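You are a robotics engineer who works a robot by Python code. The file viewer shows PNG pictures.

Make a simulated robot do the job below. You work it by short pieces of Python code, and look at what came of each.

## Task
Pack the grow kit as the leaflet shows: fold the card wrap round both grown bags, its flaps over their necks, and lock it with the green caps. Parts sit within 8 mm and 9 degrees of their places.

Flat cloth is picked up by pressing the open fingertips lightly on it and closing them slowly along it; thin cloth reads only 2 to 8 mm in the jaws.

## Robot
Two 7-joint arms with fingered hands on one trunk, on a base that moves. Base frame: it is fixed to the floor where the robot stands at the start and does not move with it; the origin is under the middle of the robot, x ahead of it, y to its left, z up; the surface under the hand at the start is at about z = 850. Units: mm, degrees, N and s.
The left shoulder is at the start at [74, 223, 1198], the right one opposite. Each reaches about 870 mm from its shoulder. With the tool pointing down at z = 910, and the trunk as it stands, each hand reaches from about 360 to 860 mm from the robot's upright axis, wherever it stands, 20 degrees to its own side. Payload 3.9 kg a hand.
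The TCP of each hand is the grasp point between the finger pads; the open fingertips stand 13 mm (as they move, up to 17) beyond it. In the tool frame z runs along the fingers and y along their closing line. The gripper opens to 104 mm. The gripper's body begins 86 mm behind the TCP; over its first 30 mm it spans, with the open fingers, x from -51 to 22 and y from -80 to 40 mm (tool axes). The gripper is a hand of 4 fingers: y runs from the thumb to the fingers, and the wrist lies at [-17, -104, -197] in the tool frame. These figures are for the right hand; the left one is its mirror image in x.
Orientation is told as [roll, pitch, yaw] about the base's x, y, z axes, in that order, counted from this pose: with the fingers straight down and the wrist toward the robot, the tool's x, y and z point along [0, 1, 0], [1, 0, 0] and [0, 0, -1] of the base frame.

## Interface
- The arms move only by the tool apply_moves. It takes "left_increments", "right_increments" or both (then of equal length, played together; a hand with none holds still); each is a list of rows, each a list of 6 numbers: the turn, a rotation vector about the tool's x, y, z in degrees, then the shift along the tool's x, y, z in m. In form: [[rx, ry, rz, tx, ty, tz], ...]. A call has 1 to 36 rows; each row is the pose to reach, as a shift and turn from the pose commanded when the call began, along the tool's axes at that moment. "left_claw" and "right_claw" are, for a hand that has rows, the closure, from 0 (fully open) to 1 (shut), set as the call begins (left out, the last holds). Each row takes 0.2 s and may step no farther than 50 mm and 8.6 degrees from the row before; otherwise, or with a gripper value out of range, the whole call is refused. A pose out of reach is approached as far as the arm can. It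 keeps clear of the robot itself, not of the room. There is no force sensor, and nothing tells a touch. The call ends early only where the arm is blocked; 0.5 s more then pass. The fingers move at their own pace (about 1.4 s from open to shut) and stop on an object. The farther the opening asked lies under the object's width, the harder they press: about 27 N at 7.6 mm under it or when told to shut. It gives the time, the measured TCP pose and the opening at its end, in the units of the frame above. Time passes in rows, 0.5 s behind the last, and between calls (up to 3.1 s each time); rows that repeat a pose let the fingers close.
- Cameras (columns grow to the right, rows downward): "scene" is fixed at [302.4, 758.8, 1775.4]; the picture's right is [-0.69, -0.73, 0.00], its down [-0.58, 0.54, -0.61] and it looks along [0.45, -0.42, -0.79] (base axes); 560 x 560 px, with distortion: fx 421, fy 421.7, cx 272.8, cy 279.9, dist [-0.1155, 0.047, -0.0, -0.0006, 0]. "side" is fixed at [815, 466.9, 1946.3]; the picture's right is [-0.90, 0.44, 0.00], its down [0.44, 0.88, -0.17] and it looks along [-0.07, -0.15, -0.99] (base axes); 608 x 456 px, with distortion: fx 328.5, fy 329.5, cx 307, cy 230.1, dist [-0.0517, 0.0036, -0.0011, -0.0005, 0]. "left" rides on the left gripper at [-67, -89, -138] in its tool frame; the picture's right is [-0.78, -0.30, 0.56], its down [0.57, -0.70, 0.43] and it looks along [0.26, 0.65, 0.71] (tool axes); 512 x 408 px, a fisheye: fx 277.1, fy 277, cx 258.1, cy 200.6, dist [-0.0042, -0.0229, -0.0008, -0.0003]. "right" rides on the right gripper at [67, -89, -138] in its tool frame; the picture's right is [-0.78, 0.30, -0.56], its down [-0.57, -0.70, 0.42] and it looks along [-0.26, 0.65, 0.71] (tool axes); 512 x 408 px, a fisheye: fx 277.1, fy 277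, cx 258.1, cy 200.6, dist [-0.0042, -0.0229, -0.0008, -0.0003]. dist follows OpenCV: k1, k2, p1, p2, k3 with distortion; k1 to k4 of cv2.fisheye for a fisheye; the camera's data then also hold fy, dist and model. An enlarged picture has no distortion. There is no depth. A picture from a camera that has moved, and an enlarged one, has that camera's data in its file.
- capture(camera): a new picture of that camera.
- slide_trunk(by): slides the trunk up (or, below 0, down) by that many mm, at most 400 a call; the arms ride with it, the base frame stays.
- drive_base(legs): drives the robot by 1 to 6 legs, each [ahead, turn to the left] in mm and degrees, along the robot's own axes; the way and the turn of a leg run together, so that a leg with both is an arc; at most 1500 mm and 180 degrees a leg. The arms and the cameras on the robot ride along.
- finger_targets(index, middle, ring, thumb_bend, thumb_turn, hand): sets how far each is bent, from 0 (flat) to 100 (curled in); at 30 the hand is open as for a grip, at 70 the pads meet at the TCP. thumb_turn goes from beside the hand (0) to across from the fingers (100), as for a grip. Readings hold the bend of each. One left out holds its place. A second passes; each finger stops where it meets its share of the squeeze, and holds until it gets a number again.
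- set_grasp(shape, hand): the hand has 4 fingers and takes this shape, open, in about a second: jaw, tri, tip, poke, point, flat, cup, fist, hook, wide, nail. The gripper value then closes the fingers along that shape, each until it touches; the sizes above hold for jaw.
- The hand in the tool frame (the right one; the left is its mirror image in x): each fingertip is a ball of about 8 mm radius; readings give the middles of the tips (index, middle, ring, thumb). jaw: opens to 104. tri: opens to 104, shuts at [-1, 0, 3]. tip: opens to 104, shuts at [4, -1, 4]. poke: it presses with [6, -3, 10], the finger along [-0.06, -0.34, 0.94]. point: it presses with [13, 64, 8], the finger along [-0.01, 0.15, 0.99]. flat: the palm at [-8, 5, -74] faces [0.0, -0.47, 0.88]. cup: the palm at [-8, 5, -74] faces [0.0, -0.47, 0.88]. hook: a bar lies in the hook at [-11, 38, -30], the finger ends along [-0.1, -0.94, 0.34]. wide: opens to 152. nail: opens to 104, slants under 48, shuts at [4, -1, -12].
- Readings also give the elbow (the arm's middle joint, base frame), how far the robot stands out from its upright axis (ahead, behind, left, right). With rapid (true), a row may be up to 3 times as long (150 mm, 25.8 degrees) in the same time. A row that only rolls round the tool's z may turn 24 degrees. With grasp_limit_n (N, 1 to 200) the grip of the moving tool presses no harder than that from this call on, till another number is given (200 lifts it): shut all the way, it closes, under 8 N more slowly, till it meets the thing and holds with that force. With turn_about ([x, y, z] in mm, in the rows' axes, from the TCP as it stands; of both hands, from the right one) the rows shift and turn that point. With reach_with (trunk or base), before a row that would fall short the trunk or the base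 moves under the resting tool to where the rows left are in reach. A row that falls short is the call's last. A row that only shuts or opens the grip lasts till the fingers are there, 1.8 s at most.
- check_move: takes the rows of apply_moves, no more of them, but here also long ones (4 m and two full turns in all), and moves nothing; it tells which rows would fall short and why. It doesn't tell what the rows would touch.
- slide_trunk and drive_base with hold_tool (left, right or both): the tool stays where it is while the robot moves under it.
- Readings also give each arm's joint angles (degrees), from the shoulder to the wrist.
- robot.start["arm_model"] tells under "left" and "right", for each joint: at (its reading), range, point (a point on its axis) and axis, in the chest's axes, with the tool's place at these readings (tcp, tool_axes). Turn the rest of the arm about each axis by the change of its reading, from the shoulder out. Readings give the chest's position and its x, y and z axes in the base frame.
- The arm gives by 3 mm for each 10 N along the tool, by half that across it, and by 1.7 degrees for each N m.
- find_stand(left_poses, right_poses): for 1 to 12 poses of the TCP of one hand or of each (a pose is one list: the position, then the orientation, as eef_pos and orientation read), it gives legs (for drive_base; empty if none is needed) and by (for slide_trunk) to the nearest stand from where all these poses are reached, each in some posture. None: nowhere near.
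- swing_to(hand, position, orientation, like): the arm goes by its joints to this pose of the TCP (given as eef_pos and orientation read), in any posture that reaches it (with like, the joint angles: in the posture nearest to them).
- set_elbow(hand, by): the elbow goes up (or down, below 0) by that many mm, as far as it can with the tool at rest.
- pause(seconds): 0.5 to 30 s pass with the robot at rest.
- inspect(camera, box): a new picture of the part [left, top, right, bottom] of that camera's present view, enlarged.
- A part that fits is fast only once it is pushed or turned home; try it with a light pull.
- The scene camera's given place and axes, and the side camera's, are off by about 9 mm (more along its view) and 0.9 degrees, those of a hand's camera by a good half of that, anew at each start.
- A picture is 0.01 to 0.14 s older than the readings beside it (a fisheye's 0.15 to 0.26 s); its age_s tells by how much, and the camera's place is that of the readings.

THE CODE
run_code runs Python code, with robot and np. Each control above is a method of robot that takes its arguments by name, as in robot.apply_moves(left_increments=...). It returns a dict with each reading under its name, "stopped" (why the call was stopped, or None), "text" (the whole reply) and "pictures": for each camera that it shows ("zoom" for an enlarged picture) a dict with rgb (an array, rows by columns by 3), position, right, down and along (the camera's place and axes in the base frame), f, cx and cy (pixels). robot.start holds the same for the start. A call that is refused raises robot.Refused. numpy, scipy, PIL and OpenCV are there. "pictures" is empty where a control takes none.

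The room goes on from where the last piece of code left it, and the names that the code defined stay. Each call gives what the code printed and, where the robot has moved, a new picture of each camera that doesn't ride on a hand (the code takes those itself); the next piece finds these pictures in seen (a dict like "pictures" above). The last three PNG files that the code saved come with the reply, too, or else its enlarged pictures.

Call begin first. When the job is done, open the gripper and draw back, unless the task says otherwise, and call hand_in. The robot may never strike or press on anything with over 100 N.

Request:
begin()

```text
The code runs in /workdir/runs/start0.
t: 0.0
left_eef_pos: [477.0, 325.1, 1069.9]
left_orientation: [0.0, 0.1, -0.1]
left_finger_gap: 103.7
left_shape: jaw
left_bend: [30.0, 30.0, 30.0, 30.0, 98.0]
left_fingertips: [[-12.3, 58.6, 2.1], [11.5, 59.5, 4.4], [35.1, 59.2, 0.8], [-0.3, -60.0, 0.9]]
left_joint angles: [10.9, 46.0, 11.9, 137.7, 46.8, -105.5, 29.2]
left_elbow: [151.5, 433.9, 1010.5]
right_eef_pos: [601.4, -106.9, 1158.5]
right_orientation: [0.1, 0.1, 0.0]
right_finger_gap: 103.6
right_shape: jaw
right_bend: [30.0, 30.0, 30.0, 30.0, 98.0]
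right_fingertips: [[12.3, 58.8, 3.1], [-10.3, 59.4, 4.7], [-35.1, 59.7, 0.1], [-0.1, -59.6, 0.5]]
right_joint angles: [76.8, 57.6, -42.9, 93.5, -115.2, 90.7, -134.3]
right_elbow: [323.8, -392.3, 1233.7]
trunk travel left (down, up): [-650.0, 290.0]
robot x, y, heading: [-0.3, 1.5, -0.1]
stands out: [680.0, 235.0, 512.0, 470.0]
chest position: [-0.4, -0.1, 1197.7]
chest axes: [[1.0, 0.0, -0.0002], [0.0, 1.0, -0.0001], [0.0002, 0.0001, 1.0]]
at 0 s; pictures: scene, side
```

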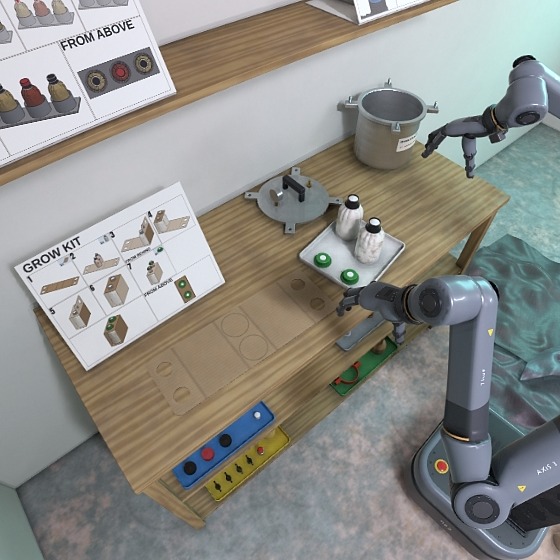

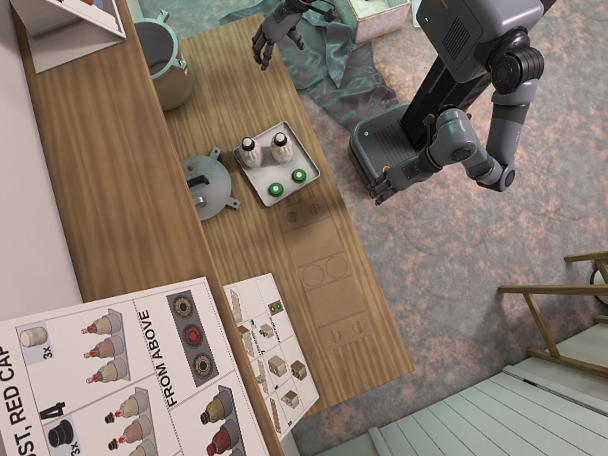

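```python
from PIL import Image
import cv2, json
def save(p,name):
    Image.fromarray(p['rgb']).save(name)
r=robot.inspect(camera='scene',box=[10,175,235,375]); save(r['pictures']['zoom'],'a.png'); print(r['text'])
r=robot.inspect(camera='scene',box=[135,255,345,425]); save(r['pictures']['zoom'],'b.png')
r=robot.inspect(camera='scene',box=[290,180,420,310]); save(r['pictures']['zoom'],'c.png')
print(robot.start.keys())
print(robot.start['arm_model'])
```

```text
2.36 times; it has an f, cx and cy of its own
dict_keys(['stopped', 'text', 't', 'left_eef_pos', 'left_orientation', 'left_finger_gap', 'left_shape', 'left_bend', 'left_fingertips', 'left_joint angles', 'left_elbow', 'right_eef_pos', 'right_orientation', 'right_finger_gap', 'right_shape', 'right_bend', 'right_fingertips', 'right_joint angles', 'right_elbow', 'trunk travel left (down, up)', 'robot x, y, heading', 'stands out', 'chest position', 'chest axes', 'pictures', 'arm_model'])
{'left': {'at': [10.87, 46.01, 11.9, 137.73, 46.79, -105.54, 29.16], 'range': [[-66.0, 170.0], [-23.0, 147.0], [-147.0, 147.0], [2.0, 144.0], [-164.0, 164.0], [-115.0, 115.0], [-172.0, 172.0]], 'point': [[69.8, 153.5, 0.1], [73.7, 222.9, 0.4], [88.0, 284.9, -58.5], [149.6, 432.3, -186.4], [229.4, 397.4, -114.3], [371.9, 342.4, 70.6], [404.9, 342.4, 26.6]], 'axis': [[0.0001, -0.9553, -0.2956], [0.982, -0.0558, 0.1804], [-0.1654, -0.7149, 0.6794], [0.2916, -0.6935, -0.6588], [-0.5112, 0.4691, -0.7201], [-0.3896, -0.8734, -0.2923], [-0.6011, 0.0006, 0.7992]], 'slides': [False, False, False, False, False, False, False], 'tcp': [476.1, 325.5, -126.1], 'tool_axes': [[0.0002, 1.0, -0.0007], [1.0, -0.0002, -0.001], [-0.001, -0.0007, -1.0]]}, 'right': {'at': [76.8, 57.55, -42.86, 93.5, -115.21, 90.71, -134.29], 'range': [[-66.0, 170.0], [-23.0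, 147.0], [-147.0, 147.0], [2.0, 144.0], [-164.0, 164.0], [-115.0, 115.0], [-172.0, 172.0]], 'point': [[69.8, -153.6, 0.1], [89.8, -218.4, 15.2], [154.1, -276.6, 17.4], [322.1, -392.1, 35.4], [405.2, -332.7, 83.9], [497.4, -123.8, 157.1], [530.5, -123.8, 113.2]], 'axis': [[-0.0001, -0.9554, 0.2955], [-0.2282, -0.2877, -0.9301], [0.7418, -0.6702, 0.0252], [-0.307, -0.3059, 0.9012], [0.5498, 0.7159, 0.4303], [-0.5721, 0.6981, -0.4305], [0.6017, 0.0005, -0.7987]], 'slides': [False, False, False, False, False, False, False], 'tcp': [601.8, -106.9, -39.5], 'tool_axes': [[-0.0004, 1.0, 0.0003], [1.0, 0.0004, -0.0001], [-0.0001, 0.0003, -1.0]]}}
at 0 s; pictures: a.png, b.png, c.png
```

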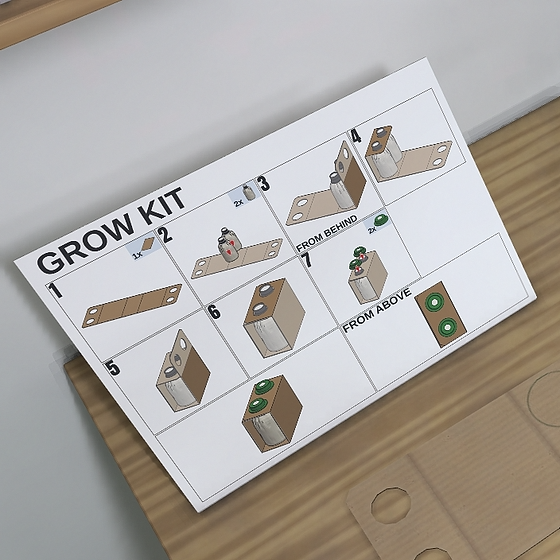

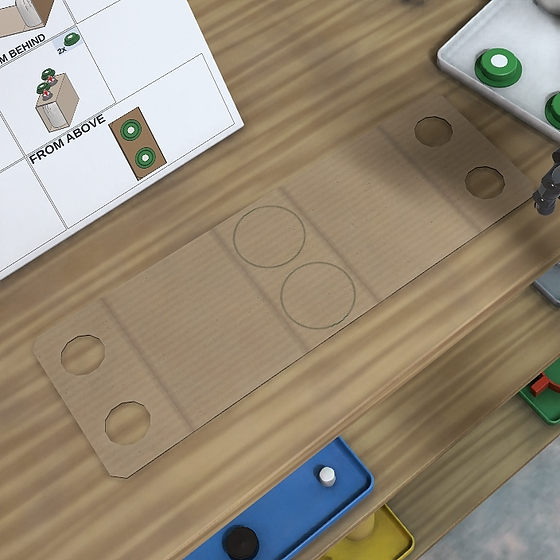

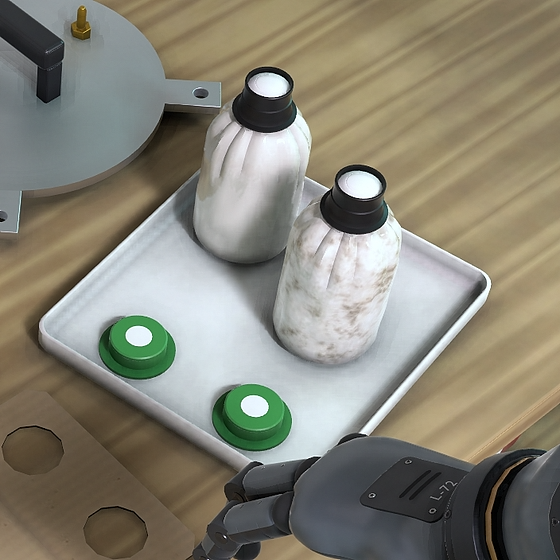

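```python
r=robot.inspect(camera='scene',box=[25,225,130,330]); save(r['pictures']['zoom'],'a.png'); print(r['text'])
r=robot.inspect(camera='scene',box=[105,205,205,305]); save(r['pictures']['zoom'],'b.png')
r=robot.inspect(camera='scene',box=[55,265,160,370]); save(r['pictures']['zoom'],'c.png')
```

```text
4.97 times; it has an f, cx and cy of its own
at 0 s; pictures: a.png, b.png, c.png
```

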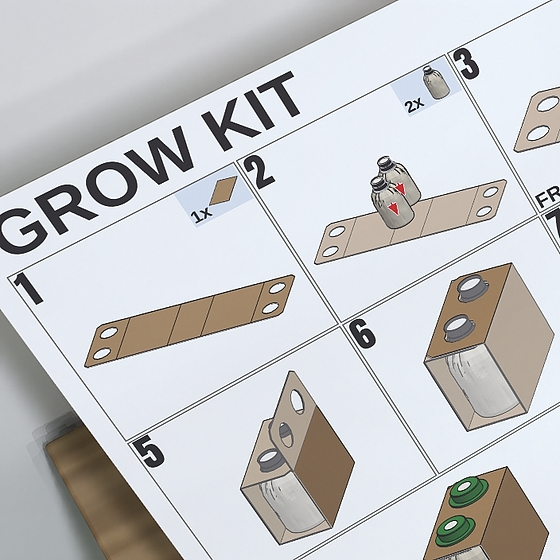

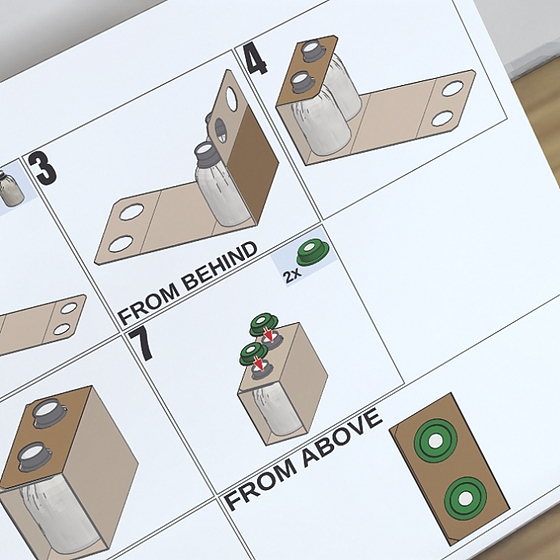

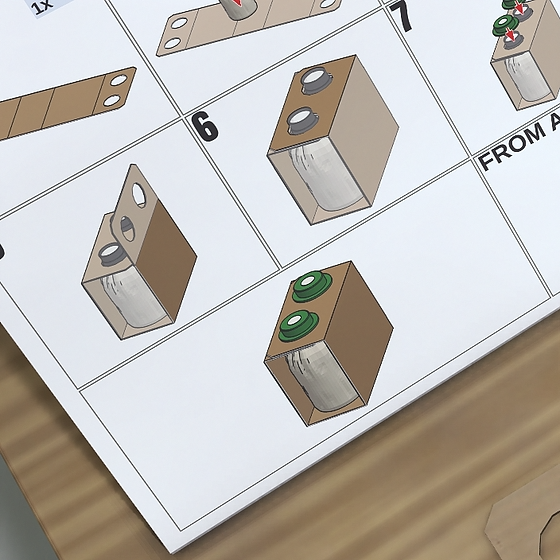

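```python
r=robot.inspect(camera='scene',box=[105,215,200,270]); save(r['pictures']['zoom'],'a.png'); print(r['text'])
r=robot.inspect(camera='side',box=[255,180,385,380]); save(r['pictures']['zoom'],'b.png')
p=robot.capture(camera='left'); print(p['text']); pl=p['pictures']['left']
q=robot.capture(camera='right'); pr=q['pictures']['right']
Image.fromarray(np.vstack([pl['rgb'],pr['rgb']])).save('c.png')
print({k:v for k,v in pl.items() if k!='rgb'})
print({k:v for k,v in r['pictures']['zoom'].items() if k!='rgb'})
print({k:v for k,v in robot.start['pictures']['scene'].items() if k!='rgb'})
```

```text
5.71 times; it has an f, cx and cy of its own
taken
{'position': array([ 387.4,  257.9, 1209.3]), 'right': array([-0.2975, -0.7765, -0.5554]), 'down': array([-0.7015,  0.5724, -0.4246]), 'along': array([ 0.6476,  0.2633, -0.7151]), 'f': 277.1, 'cx': 258.1, 'cy': 200.6, 'fy': 277.0, 'dist': array([-0.0042, -0.0229, -0.0008, -0.0003]), 'model': 'fisheye', 'age_s': 0.236}
{'position': array([ 815. ,  466.9, 1946.3]), 'right': array([-0.8961,  0.4439,  0.    ]), 'down': array([ 0.4378,  0.8837, -0.1655]), 'along': array([-0.0735, -0.1483, -0.9862]), 'f': 739.1, 'cx': 274.1, 'cy': 112.7, 'age_s': 0.035}
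{'position': array([ 302.4,  758.8, 1775.4]), 'right': array([-0.685 , -0.7285,  0.    ]), 'down': array([-0.5751,  0.5408, -0.6139]), 'along': array([ 0.4472, -0.4205, -0.7894]), 'f': 421.0, 'cx': 272.8, 'cy': 279.9, 'fy': 421.7, 'dist': array([-0.1155,  0.047 , -0.    , -0.0006,  0.    ]), 'model': 'radial', 'age_s': 0.034}
at 0 s; pictures: a.png, b.png, c.png
```

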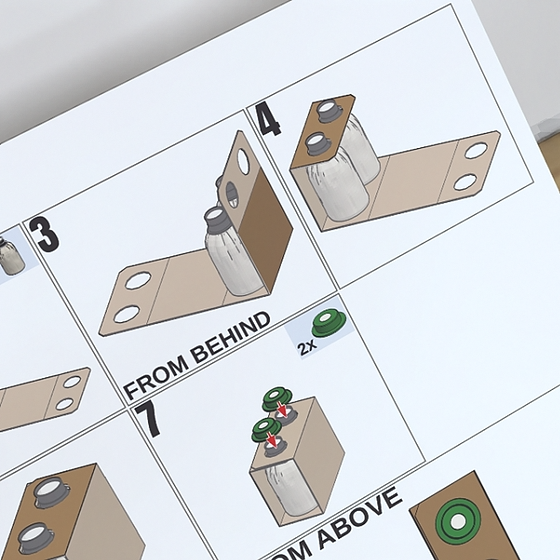

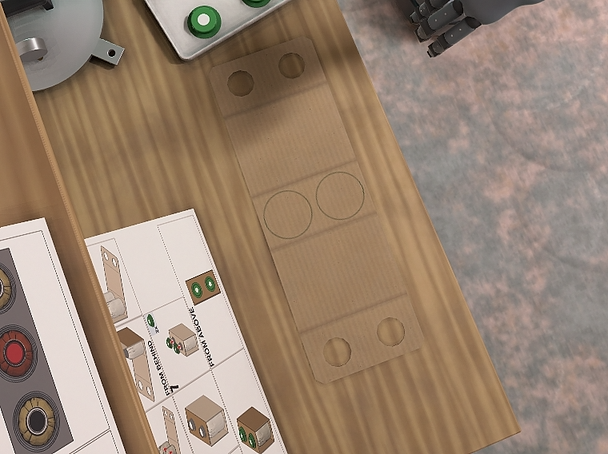

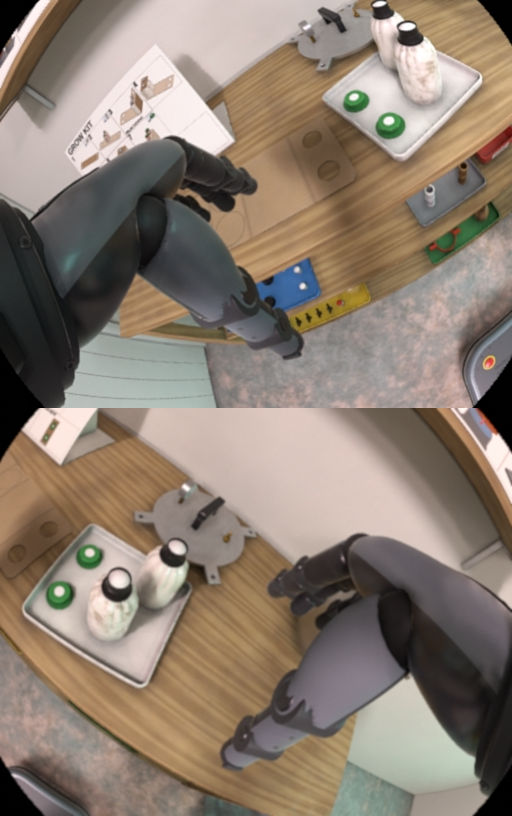

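```python
from scipy.spatial.transform import Rotation as Rot
from scipy.optimize import least_squares
def K_of(p):
    return np.array([[p['f'],0,p['cx']],[0,p.get('fy',p['f']),p['cy']],[0,0,1.]])
def Rc(p): return np.array([p['right'],p['down'],p['along']],float).T
def ray(p,uv):
    uv=np.array(uv,float).reshape(-1,1,2)
    m=p.get('model')
    if m=='fisheye': n=cv2.fisheye.undistortPoints(uv,K_of(p),np.array(p['dist'],float))
    elif m=='radial': n=cv2.undistortPointsIter(uv,K_of(p),np.array(p['dist'],float),None,None,(3,100,1e-9))
    else: n=(uv-[p['cx'],p['cy']])/p['f']
    n=n.reshape(-1,2); d=np.c_[n,np.ones(len(n))]@Rc(p).T
    d/=np.linalg.norm(d,axis=1)[:,None]
    return d if len(d)>1 else d[0]
def proj(p,X):
    X=np.array(X,float).reshape(-1,3)
    c=(X-p['position'])@Rc(p)
    m=p.get('model')
    if m=='fisheye':
        r=np.hypot(c[:,0],c[:,1]); th=np.arctan2(r,c[:,2]); k=p['dist']
        td=th*(1+k[0]*th**2+k[1]*th**4+k[2]*th**6+k[3]*th**8)
        u=np.c_[p['f']*td*c[:,0]/r+p['cx'],p['fy']*td*c[:,1]/r+p['cy']]
    elif m=='radial':
        u=cv2.projectPoints(c,np.zeros(3),np.zeros(3),K_of(p),np.array(p['dist'],float))[0].reshape(-1,2)
    else: u=c[:,:2]/c[:,2:]*p['f']+[p['cx'],p['cy']]
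    return u if len(u)>1 else u[0]
def onz(p,uv,z):
    d=np.atleast_2d(ray(p,uv)); o=np.array(p['position'],float)
    X=o+d*((z-o[2])/d[:,2])[:,None]
    return X if len(X)>1 else X[0]
def tri(obs):
    A=np.zeros((3,3));b=np.zeros(3);L=[]
    for p,uv in obs:
        d=ray(p,uv);o=np.array(p['position'],float);M=np.eye(3)-np.outer(d,d);A+=M;b+=M@o;L.append((M,o))
    X=np.linalg.solve(A,b)
    return X,[round(float(np.linalg.norm(M@(X-o))),1) for M,o in L]
def zoom(cam,box,name=None):
    p=robot.inspect(camera=cam,box=[int(b) for b in box])['pictures']['zoom']
    if name: save(p,name)
    return p
def cap(cam,name=None):
    p=robot.capture(camera=cam)['pictures'][cam]
    if name: save(p,name)
    return p
np.set_printoptions(precision=1,suppress=True)
zs1=zoom('scene',[135,255,345,425]); zs2=zoom('scene',[290,180,420,310])
zd1=zoom('side',[255,180,385,380]); zd2=zoom('side',[225,115,335,215],'a.png')
pl0,pr0=pl,pr
# holes
for a,b,c in [((433,131),(240,83),(312,140)),((485,183),(292,64),(328,170)),((82,354),(336,351),None),((127,423),(391,331),None),((269,236),(288,214),None),((318,295),(340,195),None)]:
    print(tri([(zs1,a),(zd1,b)]), onz(zs1,a,850),onz(zd1,b,850), onz(pl0,c,850) if c else '')
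```

```text
(array([759. , 240.3, 869.7]), [2.4, 2.4]) [767.9 226.8 850. ] [759.3 238.3 850. ] [754.3 247.4 850. ]
(array([677. , 249.2, 870.6]), [2.1, 2.1]) [684.6 235.6 850. ] [675.6 246.8 850. ] [675.5 256.7 850. ]
(array([805.9, 646.5, 856. ]), [3.0, 3.0]) [807.5 643.2 850. ] [807.2 650.2 850. ] 
(array([723.1, 655.9, 858.9]), [3.6, 3.6]) [725.3 651.8 850. ] [724.  660.6 850. ] 
(array([781.1, 444.4, 864.1]), [2.7, 2.7]) [787.1 437.1 850. ] [782.  446.4 850. ] 
(array([700.6, 453. , 864. ]), [3.2, 3.2]) [705.1 445.4 850. ] [700.8 455.6 850. ]
at 0 s; pictures: a.png
```

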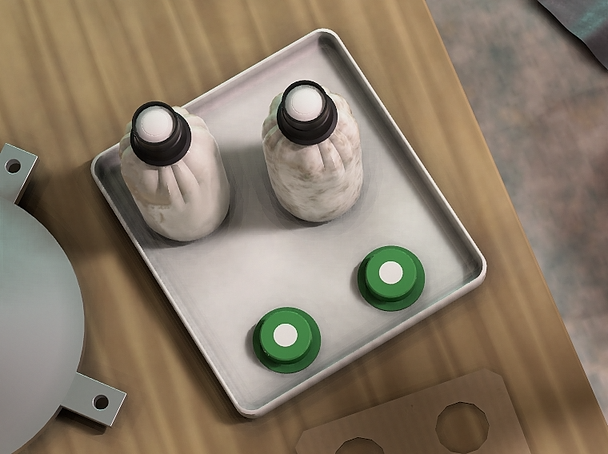

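```python
S=robot.start['pictures']['scene']; D=robot.start['pictures']['side']
print('table corners', onz(D,(414,371),850), onz(S,(133,490),850), onz(S,(510,199),850), onz(D,(262,14),850), onz(S,(33,310),850))
print('ladder feet', onz(D,(497,289),0), onz(D,(565,259),0), onz(D,(520,345),0))
print('wall floor', onz(D,(505,370),0), onz(D,(370,430),0), onz(S,(18,487),0))
print('base', onz(D,(352,140),250),onz(D,(372,195),250), onz(S,(412,468),250))
print('cloth', onz(D,(350,128),0),onz(D,(400,100),0), onz(S,(483,300),0))
print('necks', tri([(zs2,(269,83)),(zd2,(155,123))]), tri([(zs2,(359,184)),(zd2,(304,102))]))
print('caps', tri([(zs2,(139,336)),(zd2,(286,335))]), tri([(zs2,(255,405)),(zd2,(391,272))]))
print('tray', tri([(zs2,(39,335)),(zd2,(246,417))]), tri([(zs2,(491,280)),(zd2,(326,30))]))
print('shelf', [ (z,onz(D,(210,270),z),onz(D,(125,40),z),onz(S,(0,185),z),onz(S,(400,25),z)) for z in (1250,1300,1350,1400)])
Image.fromarray(cv2.resize(D['rgb'],None,fx=2,fy=2,interpolation=cv2.INTER_CUBIC)).save('a.png')
Image.fromarray(cv2.resize(S['rgb'],None,fx=2,fy=2,interpolation=cv2.INTER_CUBIC)).save('b.png')
```

```text
table corners [628.6 864.  850. ] [624.8 851.1 850. ] [ 525.1 -566.5  850. ] [ 512.5 -538.   850. ] [1198.7  813.1  850. ]
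ladder feet [-185.7  994.3    0. ] [-666.7 1037.7    0. ] [-143.7 1335.8    0. ]
wall floor [   8.4 1414.1    0. ] [ 855.1 1339.1   -0. ] [1242.1 1283.5    0. ]
base [ 243.4 -127.8  250. ] [293.  196.2 250. ] [227.5 161.1 250. ]
cloth [ 132.4 -293.2    0. ] [-253.4 -324.    -0. ] [ 447.6 -905.7    0. ]
necks (array([ 787.6,    4.4, 1016.9]), [1.2, 1.2]) (array([ 691.9,   33.8, 1014.9]), [1.5, 1.5])
caps (array([766. , 134.6, 891. ]), [2.4, 2.4]) (array([675.1, 125.5, 892.8]), [2.9, 2.9])
tray (array([818.8, 174.2, 878.9]), [2.5, 2.5]) (array([634.9, -67.9, 897.3]), [3.8, 3.8])
shelf [(1250, array([ 985.1,  347.6, 1250. ]), array([ 954.9, -260.9, 1250. ]), array([1156.8,  715.3, 1250. ]), array([1082.9, -546.7, 1250. ])), (1300, array([ 972.9,  356.2, 1300. ]), array([ 944.9, -208.7, 1300. ]), array([1075.5,  719.4, 1300. ]), array([1008.6, -422.5, 1300. ])), (1350, array([ 960.6,  364.8, 1350. ]), array([ 934.8, -156.4, 1350. ]), array([ 994.2,  723.6, 1350. ]), array([ 934.3, -298.2, 1350. ])), (1400, array([ 948.4,  373.3, 1400. ]), array([ 924.8, -104.1, 1400. ]), array([ 912.9,  727.7, 1400. ]), array([ 860.1, -174. , 1400. ]))]
at 0 s; pictures: a.png, b.png
```

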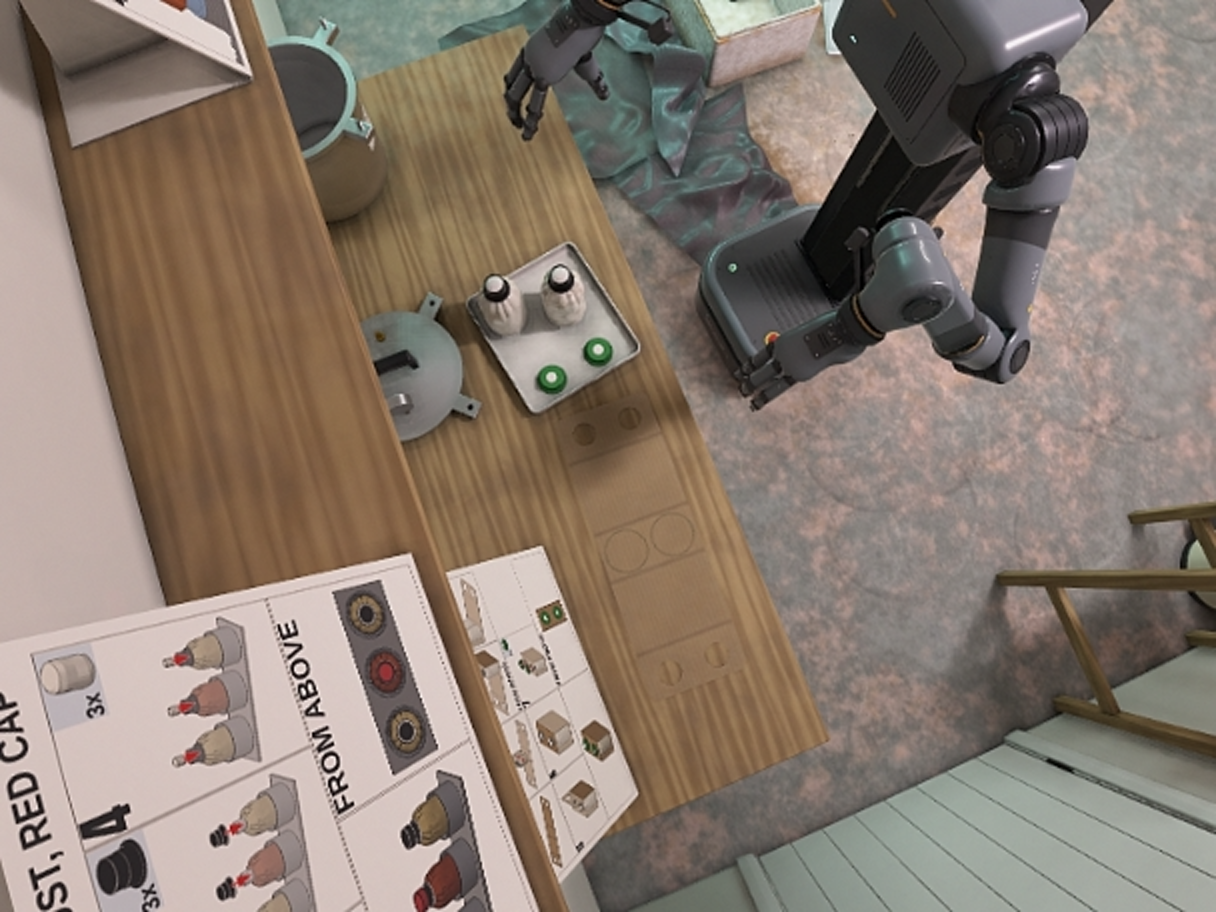

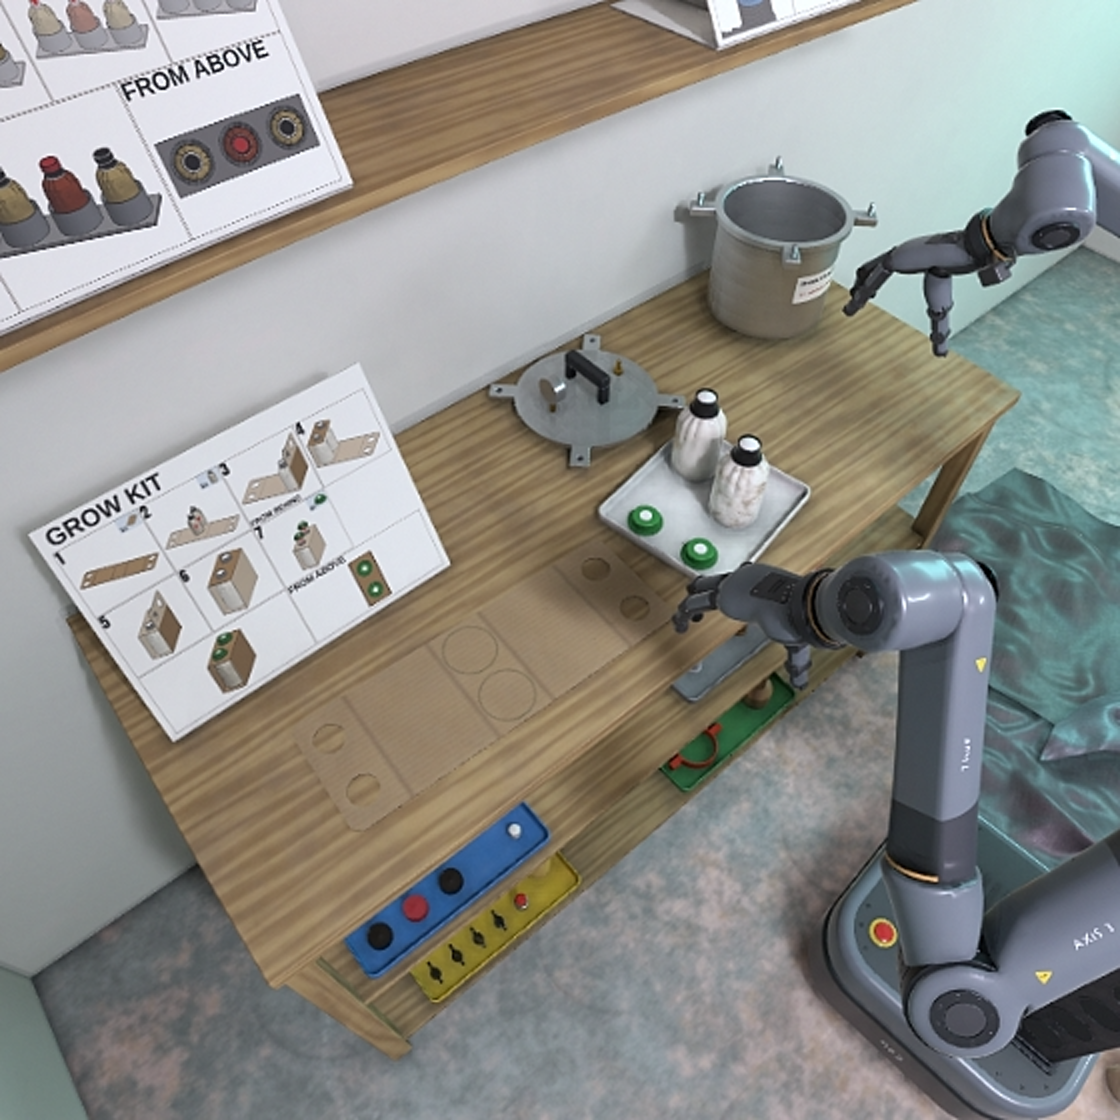

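```python
R0=np.array([[0,1,0],[1,0,0],[0,0,-1.]]).T
def Rof(o): return Rot.from_euler('xyz',o,degrees=True).as_matrix()@R0
def oof(R): return Rot.from_matrix(R@R0.T).as_euler('xyz',degrees=True)
st={'r':robot.start}; cmd={}
def meas(h): r=st['r']; return np.array(r[h+'_eef_pos'],float),Rof(r[h+'_orientation'])
def sync(h=None):
    for k in ([h] if h else ['left','right']): cmd[k]=meas(k)
sync()
def upd(r):
    st['r']=r
    if r.get('stopped'): print('STOPPED:',r['stopped'])
    return r
def show(h=None):
    r=st['r']
    for k in ([h] if h else ['left','right']):
        print(k,'pos',r[k+'_eef_pos'],'ori',r[k+'_orientation'],'gap',r.get(k+'_finger_gap'),'| err',meas(k)[0]-cmd[k][0],'| elbow',r[k+'_elbow'],'q',r[k+'_joint angles'])
def interp(a,b,step=40,astep=7,n=None):
    dp=b[0]-a[0]; rv=Rot.from_matrix(a[1].T@b[1]).as_rotvec()
    if n is None: n=max(1,int(np.ceil(max(np.linalg.norm(dp)/step,np.degrees(np.linalg.norm(rv))/astep)-1e-9)))
    return [(a[0]+dp*i/n,a[1]@Rot.from_rotvec(rv*i/n).as_matrix()) for i in range(1,n+1)]
def rows(h,poses):
    p0,Rr=cmd[h]
    return [[float(x) for x in np.r_[Rot.from_matrix(Rr.T@R).as_rotvec(degrees=True),Rr.T@(p-p0)/1000]] for p,R in poses]
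def play(paths,claw={},**kw):
    n=max(len(v) for v in paths.values())
    paths={h:list(v)+[v[-1]]*(n-len(v)) for h,v in paths.items()}
    for i in range(0,n,36):
        a=dict(kw)
        for h,v in paths.items():
            a[h+'_increments']=rows(h,v[i:i+36])
            if h in claw and i==0: a[h+'_claw']=float(claw[h])
        r=upd(robot.apply_moves(**a))
        if r.get('stopped'):
            print(r['text'][:600])
            for h in paths: sync(h)
            return r
        for h,v in paths.items(): cmd[h]=v[i:i+36][-1]
        if 'short' in r['text']: print(r['text'][:600])
    return r
def topose(h,p=None,R=None):
    if R is not None and np.ndim(R)==1: R=Rof(R)
    return (cmd[h][0] if p is None else np.array(p,float), cmd[h][1] if R is None else R)
def go(h,p=None,R=None,step=40,astep=7,claw=None,hold=0,**kw):
    b=topose(h,p,R); path=interp(cmd[h],b,step,astep)+[b]*hold
    return play({h:path},{} if claw is None else {h:claw},**kw)
def check(h,poses):
    return robot.check_move(**{h+'_increments':rows(h,poses)})['text']
print('leaflet bottom', onz(S,(225,284),850), onz(S,(87,370),850), onz(D,(318,397),850))
r=go('left',[400,170,1120]); print(r['text']); show()
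```

```text
leaflet bottom [906.8 372.  850. ] [934.6 786.8 850. ] [938.9 795.8 850. ]
t: 0.9
left_eef_pos: [454.7, 283.1, 1085.3]
left_orientation: [0.0, 0.1, -0.1]
left_finger_gap: 103.7
left_shape: jaw
left_bend: [30.0, 30.0, 30.0, 30.0, 98.0]
left_fingertips: [[-12.3, 58.6, 2.1], [11.5, 59.5, 4.4], [35.1, 59.2, 0.8], [-0.3, -60.0, 0.9]]
left_joint angles: [15.7, 40.4, 7.5, 144.0, 42.6, -114.8, 33.8]
left_elbow: [177.4, 408.0, 996.2]
left hand out of reach, approached as far as the arm can: row 2 (row 2: joint 4, 6 at its end (1 is at the shoulder); short by 22.0 mm and 0.0 degrees)
right_eef_pos: [601.9, -105.5, 1157.5]
right_orientation: [0.1, 0.2, 0.0]
right_finger_gap: 10
t: 0.9
left_eef_pos: [454.7, 283.1, 1085.3]
left_orientation: [0.0, 0.1, -0.1]
left_finger_gap: 103.7
left_shape: jaw
left_bend: [30.0, 30.0, 30.0, 30.0, 98.0]
left_fingertips: [[-12.3, 58.6, 2.1], [11.5, 59.5, 4.4], [35.1, 59.2, 0.8], [-0.3, -60.0, 0.9]]
left_joint angles: [15.7, 40.4, 7.5, 144.0, 42.6, -114.8, 33.8]
left_elbow: [177.4, 408.0, 996.2]
left hand out of reach, approached as far as the arm can: row 2 (row 2: joint 4, 6 at its end (1 is at the shoulder); short by 22.0 mm and 0.0 degrees)
right_eef_pos: [601.9, -105.5, 1157.5]
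right_orientation: [0.1, 0.2, 0.0]
right_finger_gap: 103.6
right_shape: jaw
right_bend: [30.0, 30.0, 30.0, 30.0, 98.0]
right_fingertips: [[12.3, 58.8, 3.1], [-10.3, 59.4, 4.7], [-35.1, 59.7, 0.1], [-0.1, -59.6, 0.5]]
right_joint angles: [76.8, 57.5, -42.9, 93.4, -115.2, 90.7, -134.3]
right_elbow: [324.5, -393.2, 1228.4]
left joints allow a turn about the tool's z of: [230.0, 0.0]
trunk travel left (down, up): [-650.0, 290.0]
robot x, y, heading: [-0.3, 1.5, -0.1]
stands out: [680.0, 235.0, 486.0, 469.0]
chest position: [0.0, 0.8, 1197.8]
chest axes: [[1.0, -0.0001, -0.0003], [0.0001, 1.0, -0.0007], [0.0003, 0.0007, 1.0]]
left pos [454.7, 283.1, 1085.3] ori [0.0, 0.1, -0.1] gap 103.7 | err [ 54.7 113.1 -34.7] | elbow [177.4, 408.0, 996.2] q [15.7, 40.4, 7.5, 144.0, 42.6, -114.8, 33.8]
right pos [601.9, -105.5, 1157.5] ori [0.1, 0.2, 0.0] gap 103.6 | err [ 0.5  1.4 -1. ] | elbow [324.5, -393.2, 1228.4] q [76.8, 57.5, -42.9, 93.4, -115.2, 90.7, -134.3]
at 1 s; pictures: scene, side
```

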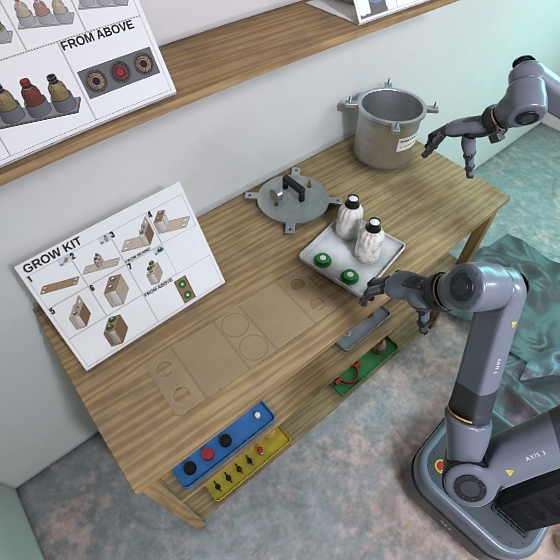

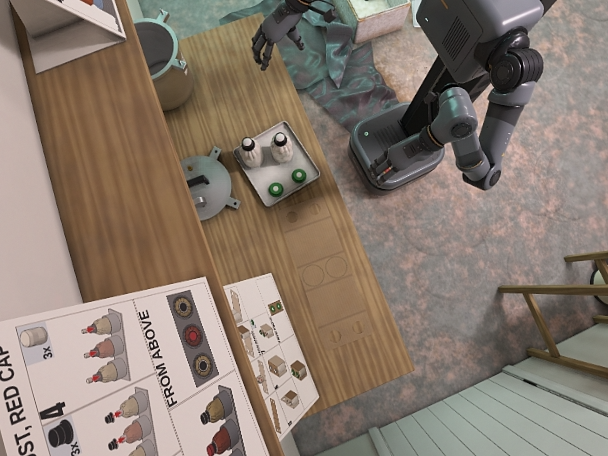

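```python
def play(paths,claw={},**kw):
    n=max(len(v) for v in paths.values())
    paths={h:list(v)+[v[-1]]*(n-len(v)) for h,v in paths.items()}
    for i in range(0,n,36):
        a=dict(kw)
        for h,v in paths.items():
            a[h+'_increments']=rows(h,v[i:i+36])
            if h in claw and i==0: a[h+'_claw']=float(claw[h])
        r=upd(robot.apply_moves(**a))
        odd=[l for l in r['text'].split('\n') if ('out of reach' in l or 'short' in l or 'block' in l)]
        if r.get('stopped') or odd:
            print('!!',odd); r['bad']=True
            for h in paths: sync(h)
            return r
        for h,v in paths.items(): cmd[h]=v[i:i+36][-1]
    return r
sync()
print(check('left',[topose('left',[520,120,1070],[0,0,-20])]))
r=go('left',[520,120,1070],[0,0,-20]); show(); print(r['stands out'])
```

```text
every row is in reach
left fingertips at the last pose, as now bent (base frame): [[572.0, 88.0, 1066.0], [581.0, 109.0, 1065.0], [589.0, 131.0, 1069.0], [465.0, 139.0, 1069.0]]
left pos [520.4, 118.0, 1069.9] ori [0.0, 0.0, -19.7] gap 103.7 | err [ 0.4 -2.  -0.1] | elbow [261.6, 390.9, 1049.8] q [37.0, 43.7, -23.3, 131.9, 46.2, -99.2, 40.0]
right pos [601.5, -105.9, 1157.7] ori [0.1, 0.1, 0.0] gap 103.6 | err [-0.4 -0.4  0.2] | elbow [324.5, -393.2, 1228.4] q [76.8, 57.5, -42.9, 93.4, -115.2, 90.7, -134.3]
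[680.0, 235.0, 470.0, 469.0]
at 2 s; pictures: scene, side
```

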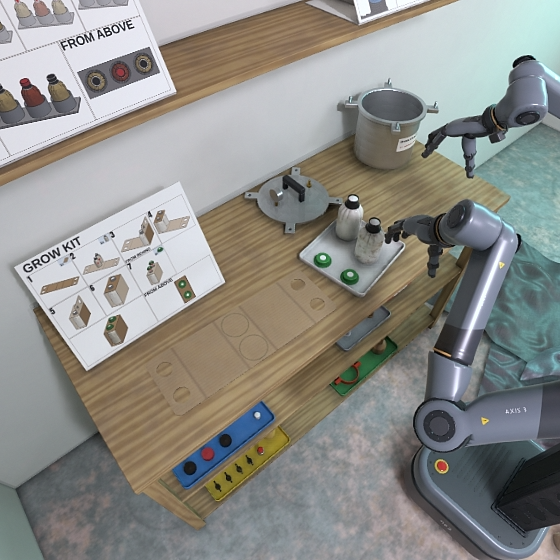

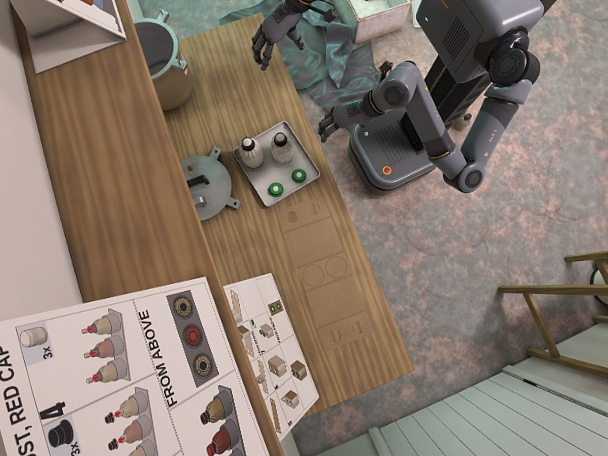

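```python
upd(robot.slide_trunk(by=80))
r=upd(robot.drive_base(legs=[[150,85],[365,0]])); print(r['robot x, y, heading'])
r=upd(robot.drive_base(legs=[[50,-91.6]])); print(r['text']); sync()
```

```text
[130.0, 453.4, 85.3]
t: 14.9
left_eef_pos: [695.0, 545.0, 1150.3]
left_orientation: [-0.2, 0.0, -25.9]
left_finger_gap: 103.7
left_shape: jaw
left_bend: [30.0, 30.0, 30.0, 30.0, 98.0]
left_fingertips: [[-12.3, 58.6, 2.1], [11.5, 59.5, 4.4], [35.1, 59.2, 0.8], [-0.3, -60.0, 0.9]]
left_joint angles: [37.1, 44.2, -23.5, 131.9, 46.4, -98.8, 40.3]
left_elbow: [468.3, 846.8, 1130.2]
right_eef_pos: [749.7, 311.2, 1236.7]
right_orientation: [0.0, 0.2, -6.2]
right_finger_gap: 103.6
right_shape: jaw
right_bend: [30.0, 30.0, 30.0, 30.0, 98.0]
right_fingertips: [[12.3, 58.8, 3.1], [-10.3, 59.4, 4.7], [-35.1, 60.4, -0.5], [-0.1, -59.6, 0.5]]
right_joint angles: [76.7, 57.6, -42.9, 93.5, -115.2, 90.6, -134.3]
right_elbow: [443.6, 60.5, 1310.9]
trunk travel left (down, up): [-731.0, 209.0]
robot x, y, heading: [160.0, 482.4, -6.0]
stands out: [680.0, 243.0, 471.0, 470.0]
chest position: [163.9, 483.0, 1278.3]
chest axes: [[0.9941, -0.1086, -0.0005], [0.1086, 0.9941, 0.0002], [0.0004, -0.0002, 1.0]]
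at 15 s; pictures: scene, side
```

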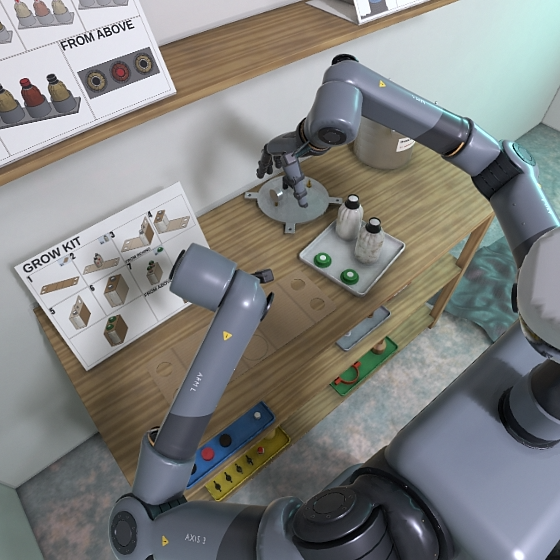

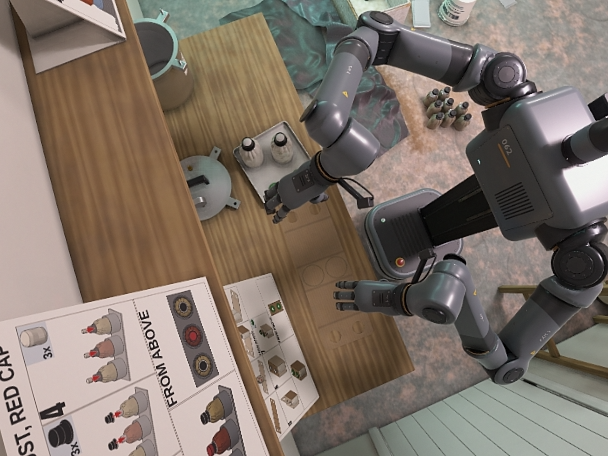

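```python
zoom('side',[400,60,500,150],'a.png')
pl1=cap('left'); pr1=cap('right')
def big(p,name,s=2):
    Image.fromarray(cv2.resize(p['rgb'],None,fx=s,fy=s,interpolation=cv2.INTER_CUBIC)).save(name)
big(pl1,'b.png'); big(pr1,'c.png')
```

```text
at 15 s; pictures: a.png, b.png, c.png
```

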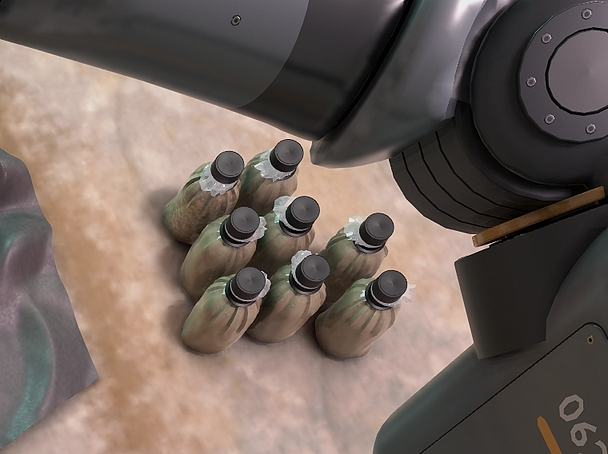

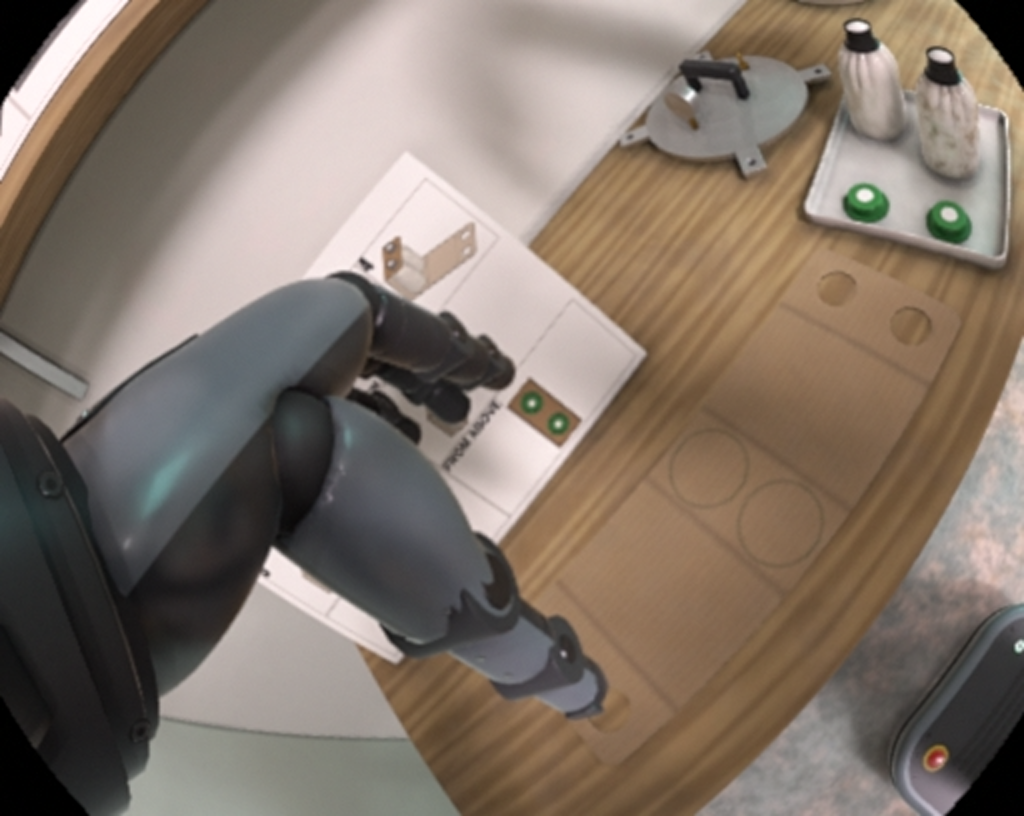

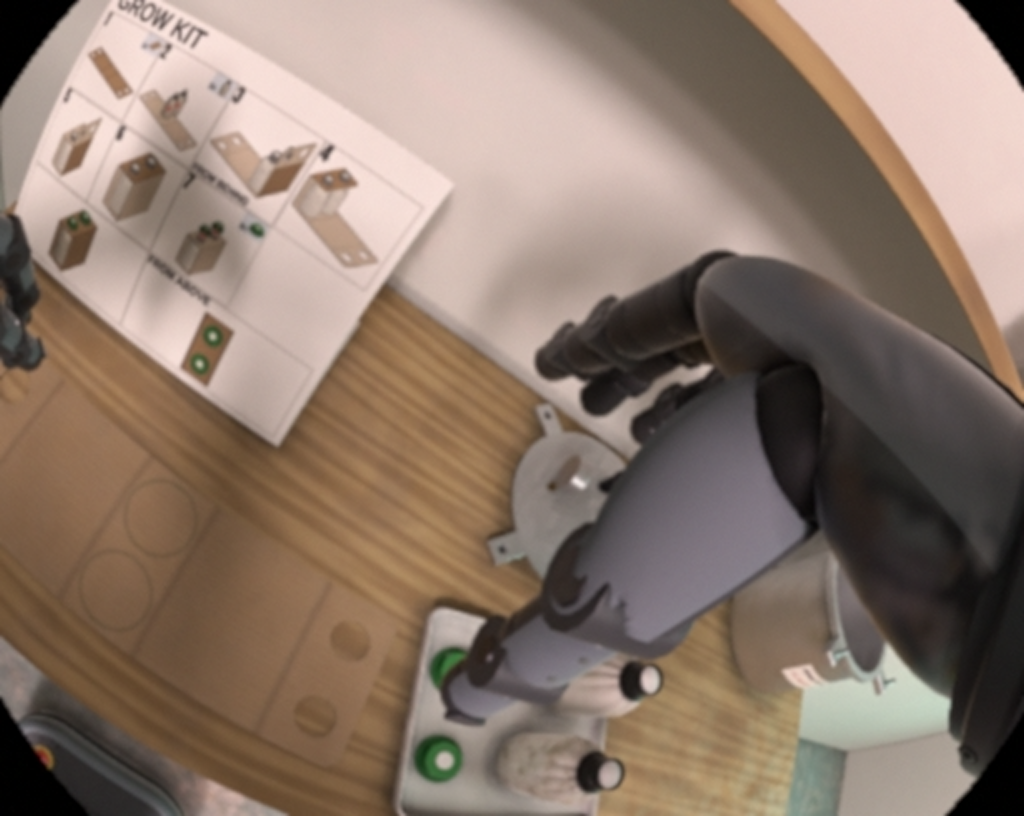

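```python
CF={'c':np.array([741.,450.,0]),'th':-6.6}
def Rz(d): return Rot.from_euler('z',d,degrees=True).as_matrix()
def W(a,l=None,z=None):
    v=np.array(a if l is None else [a,l,z],float); return v@Rz(CF['th']).T+CF['c']
def Wi(p): return (np.array(p,float)-CF['c'])@Rz(CF['th'])
def WR(roll,pitch,yaw): return Rz(CF['th'])@Rof([roll,pitch,yaw])
views=[]
def view(h):
    robot.pause(seconds=0.5); r=upd(robot.pause(seconds=0.5))
    p=cap(h); p['hand']=h; p['tp'],p['tR']=meas(h); views.append(p); return p
def sheet(ps,name,cols=3):
    ims=[p['rgb'] if isinstance(p,dict) else p for p in ps]
    while len(ims)%cols: ims.append(np.zeros_like(ims[0]))
    Image.fromarray(np.vstack([np.hstack(ims[i:i+cols]) for i in range(0,len(ims),cols)])).save(name)
view('left'); view('right')
L=[((-20,200,1080),(0,0,-10)),((-40,120,1020),(0,10,-20)),((0,160,1060),(0,15,-60))]
Rr=[((0,-200,1120),(0,10,10)),((-20,-150,1060),(0,10,20)),((0,-170,1080),(0,15,60))]
for (pl_,ol),(pr_,or_) in zip(L,Rr):
    print(check('left',[(W(pl_),WR(*ol))])[:200]); print(check('right',[(W(pr_),WR(*or_))])[:200])
print(Wi(cmd['left'][0]),Wi(cmd['right'][0]))
```

```text
every row is in reach
left fingertips at the last pose, as now bent (base frame): [[796.0, 623.0, 1077.0], [803.0, 644.0, 1076.0], [810.0, 667.0, 1080.0], [685.0, 668.0, 1079.0]]
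every row is in reach
right fingertips at the last pose, as now bent (base frame): [[775.0, 267.0, 1108.0], [778.0, 244.0, 1106.0], [780.0, 221.0, 1110.0], [659.0, 248.0, 1130.0]]
every row is in reach
left fingertips at the last pose, as now bent (base frame): [[760.0, 537.0, 1007.0], [771.0, 558.0, 1006.0], [782.0, 579.0, 1010.0], [661.0, 600.0, 1030.0]]
every row is in reach
right fingertips at the last pose, as now bent (base frame): [[758.0, 329.0, 1047.0], [764.0, 307.0, 1046.0], [770.0, 284.0, 1050.0], [647.0, 290.0, 1070.0]]
every row is in reach
left fingertips at the last pose, as now bent (base frame): [[769.0, 553.0, 1042.0], [791.0, 561.0, 1041.0], [813.0, 570.0, 1045.0], [735.0, 662.0, 1075.0]]
right hand would fall short: row 1 (row 1: joint 7 at its end (1 is at the shoulder); short by 71.0 mm and 27.0 degrees; another posture of the arm reaches the last pose; with reach_with the robot loo
[ -56.6   89.1 1150.3] [  24.6 -136.9 1236.7]
at 17 s; pictures: scene, side
```

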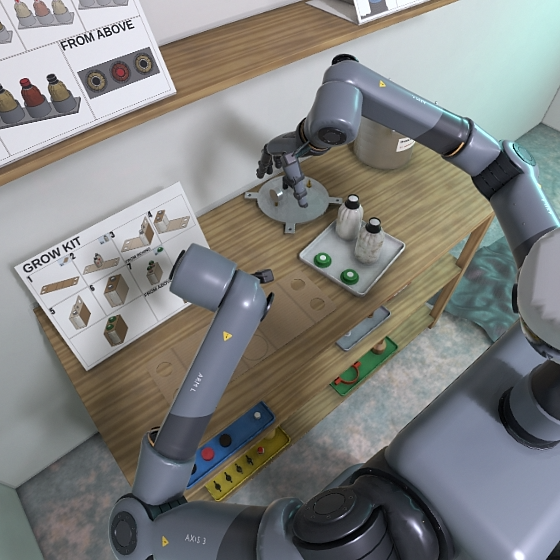

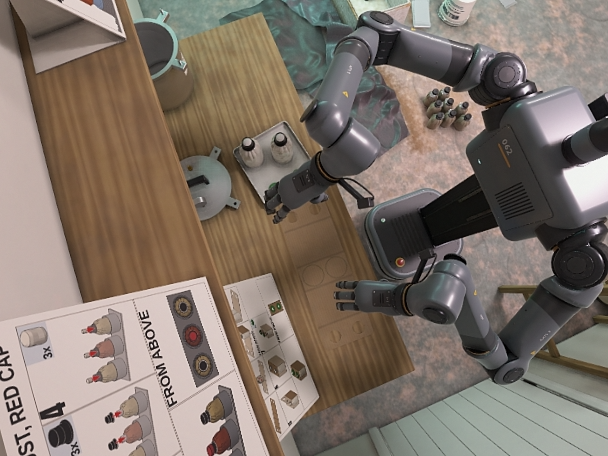

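```python
AM=robot.start['arm_model']
def fk(h,q,chest=None):
    m=AM[h]; T=np.eye(4); pts=[]
    for i in range(7):
        ax=np.array(m['axis'][i]); ax/=np.linalg.norm(ax); pt=np.array(m['point'][i])
        pts.append((T@np.r_[pt,1])[:3])
        Rj=Rot.from_rotvec(ax*np.radians(q[i]-m['at'][i])).as_matrix()
        Tj=np.eye(4); Tj[:3,:3]=Rj; Tj[:3,3]=pt-Rj@pt; T=T@Tj
    p=(T@np.r_[m['tcp'],1])[:3]; R=T[:3,:3]@np.array(m['tool_axes']).T
    cp=np.array(st['r']['chest position'],float) if chest is None else np.array(chest,float); cR=np.array(st['r']['chest axes']).T
    return cp+cR@p,cR@R,np.array(pts)@cR.T+cp
for h in ['left','right']:
    p,R,pts=fk(h,st['r'][h+'_joint angles']); print(p,meas(h)[0],oof(R))
print(st['r']['chest axes'])
```

```text
[ 693.7  544.2 1150.7] [ 694.6  545.3 1150.4] [ -0.1   0.  -25.8]
[ 750.5  311.3 1237.8] [ 749.4  311.6 1237. ] [ 0.   0.1 -6.2]
[[0.9941, -0.1084, -0.0002], [0.1084, 0.9941, 0.0], [0.0002, 0.0, 1.0]]
at 17 s; pictures: none, as the robot has not moved
```

```python
def ik(h,p,R,q0=None,chest=None,w=0.02):
    rg=np.array(AM[h]['range']); mid=rg.mean(1); half=(rg[:,1]-rg[:,0])/2
    q0=np.array([45,45,-20,110,50,-80,40.] if q0 is None else q0,float)
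    def f(q):
        pp,RR,_=fk(h,q,chest)
        return np.r_[pp-p,5*Rot.from_matrix(RR.T@R).as_rotvec(degrees=True),w*30*((q-mid)/half)**3]
    s=least_squares(f,np.clip(q0,rg[:,0]+1,rg[:,1]-1),bounds=(rg[:,0],rg[:,1]))
    return s.x,np.linalg.norm(s.fun[:6]),np.min(np.minimum(s.x-rg[:,0],rg[:,1]-s.x))
go('right',W(-50,-230,1200)); go('left',W(-60,200,1150),WR(0,0,-15))
q,e,m=ik('right',W(-50,-230,1170),WR(0,0,15)); print(q,e,m)
r=upd(robot.swing_to(hand='right',position=W(-50,-230,1170).tolist(),orientation=oof(WR(0,0,15)).tolist(),like=q.tolist())); sync('right'); show()
```

```text
[ 45.5  84.9 -32.5 133.9  71.  -71.1  48.6] 0.0016938941860846785 10.05723964947191
left pos [703.0, 656.2, 1149.6] ori [0.3, -0.1, -21.7] gap 103.7 | err [-1.4  0.6 -0.4] | elbow [412.3, 896.8, 1128.9] q [23.1, 51.4, -5.7, 133.1, 52.5, -96.3, 30.3]
right pos [665.5, 227.7, 1170.4] ori [0.1, 0.1, 8.3] gap 103.9 | err [0. 0. 0.] | elbow [301.7, -25.8, 1288.5] q [43.6, 83.6, -30.7, 133.9, 70.1, -72.1, 48.3]
at 24 s; pictures: scene, side
```

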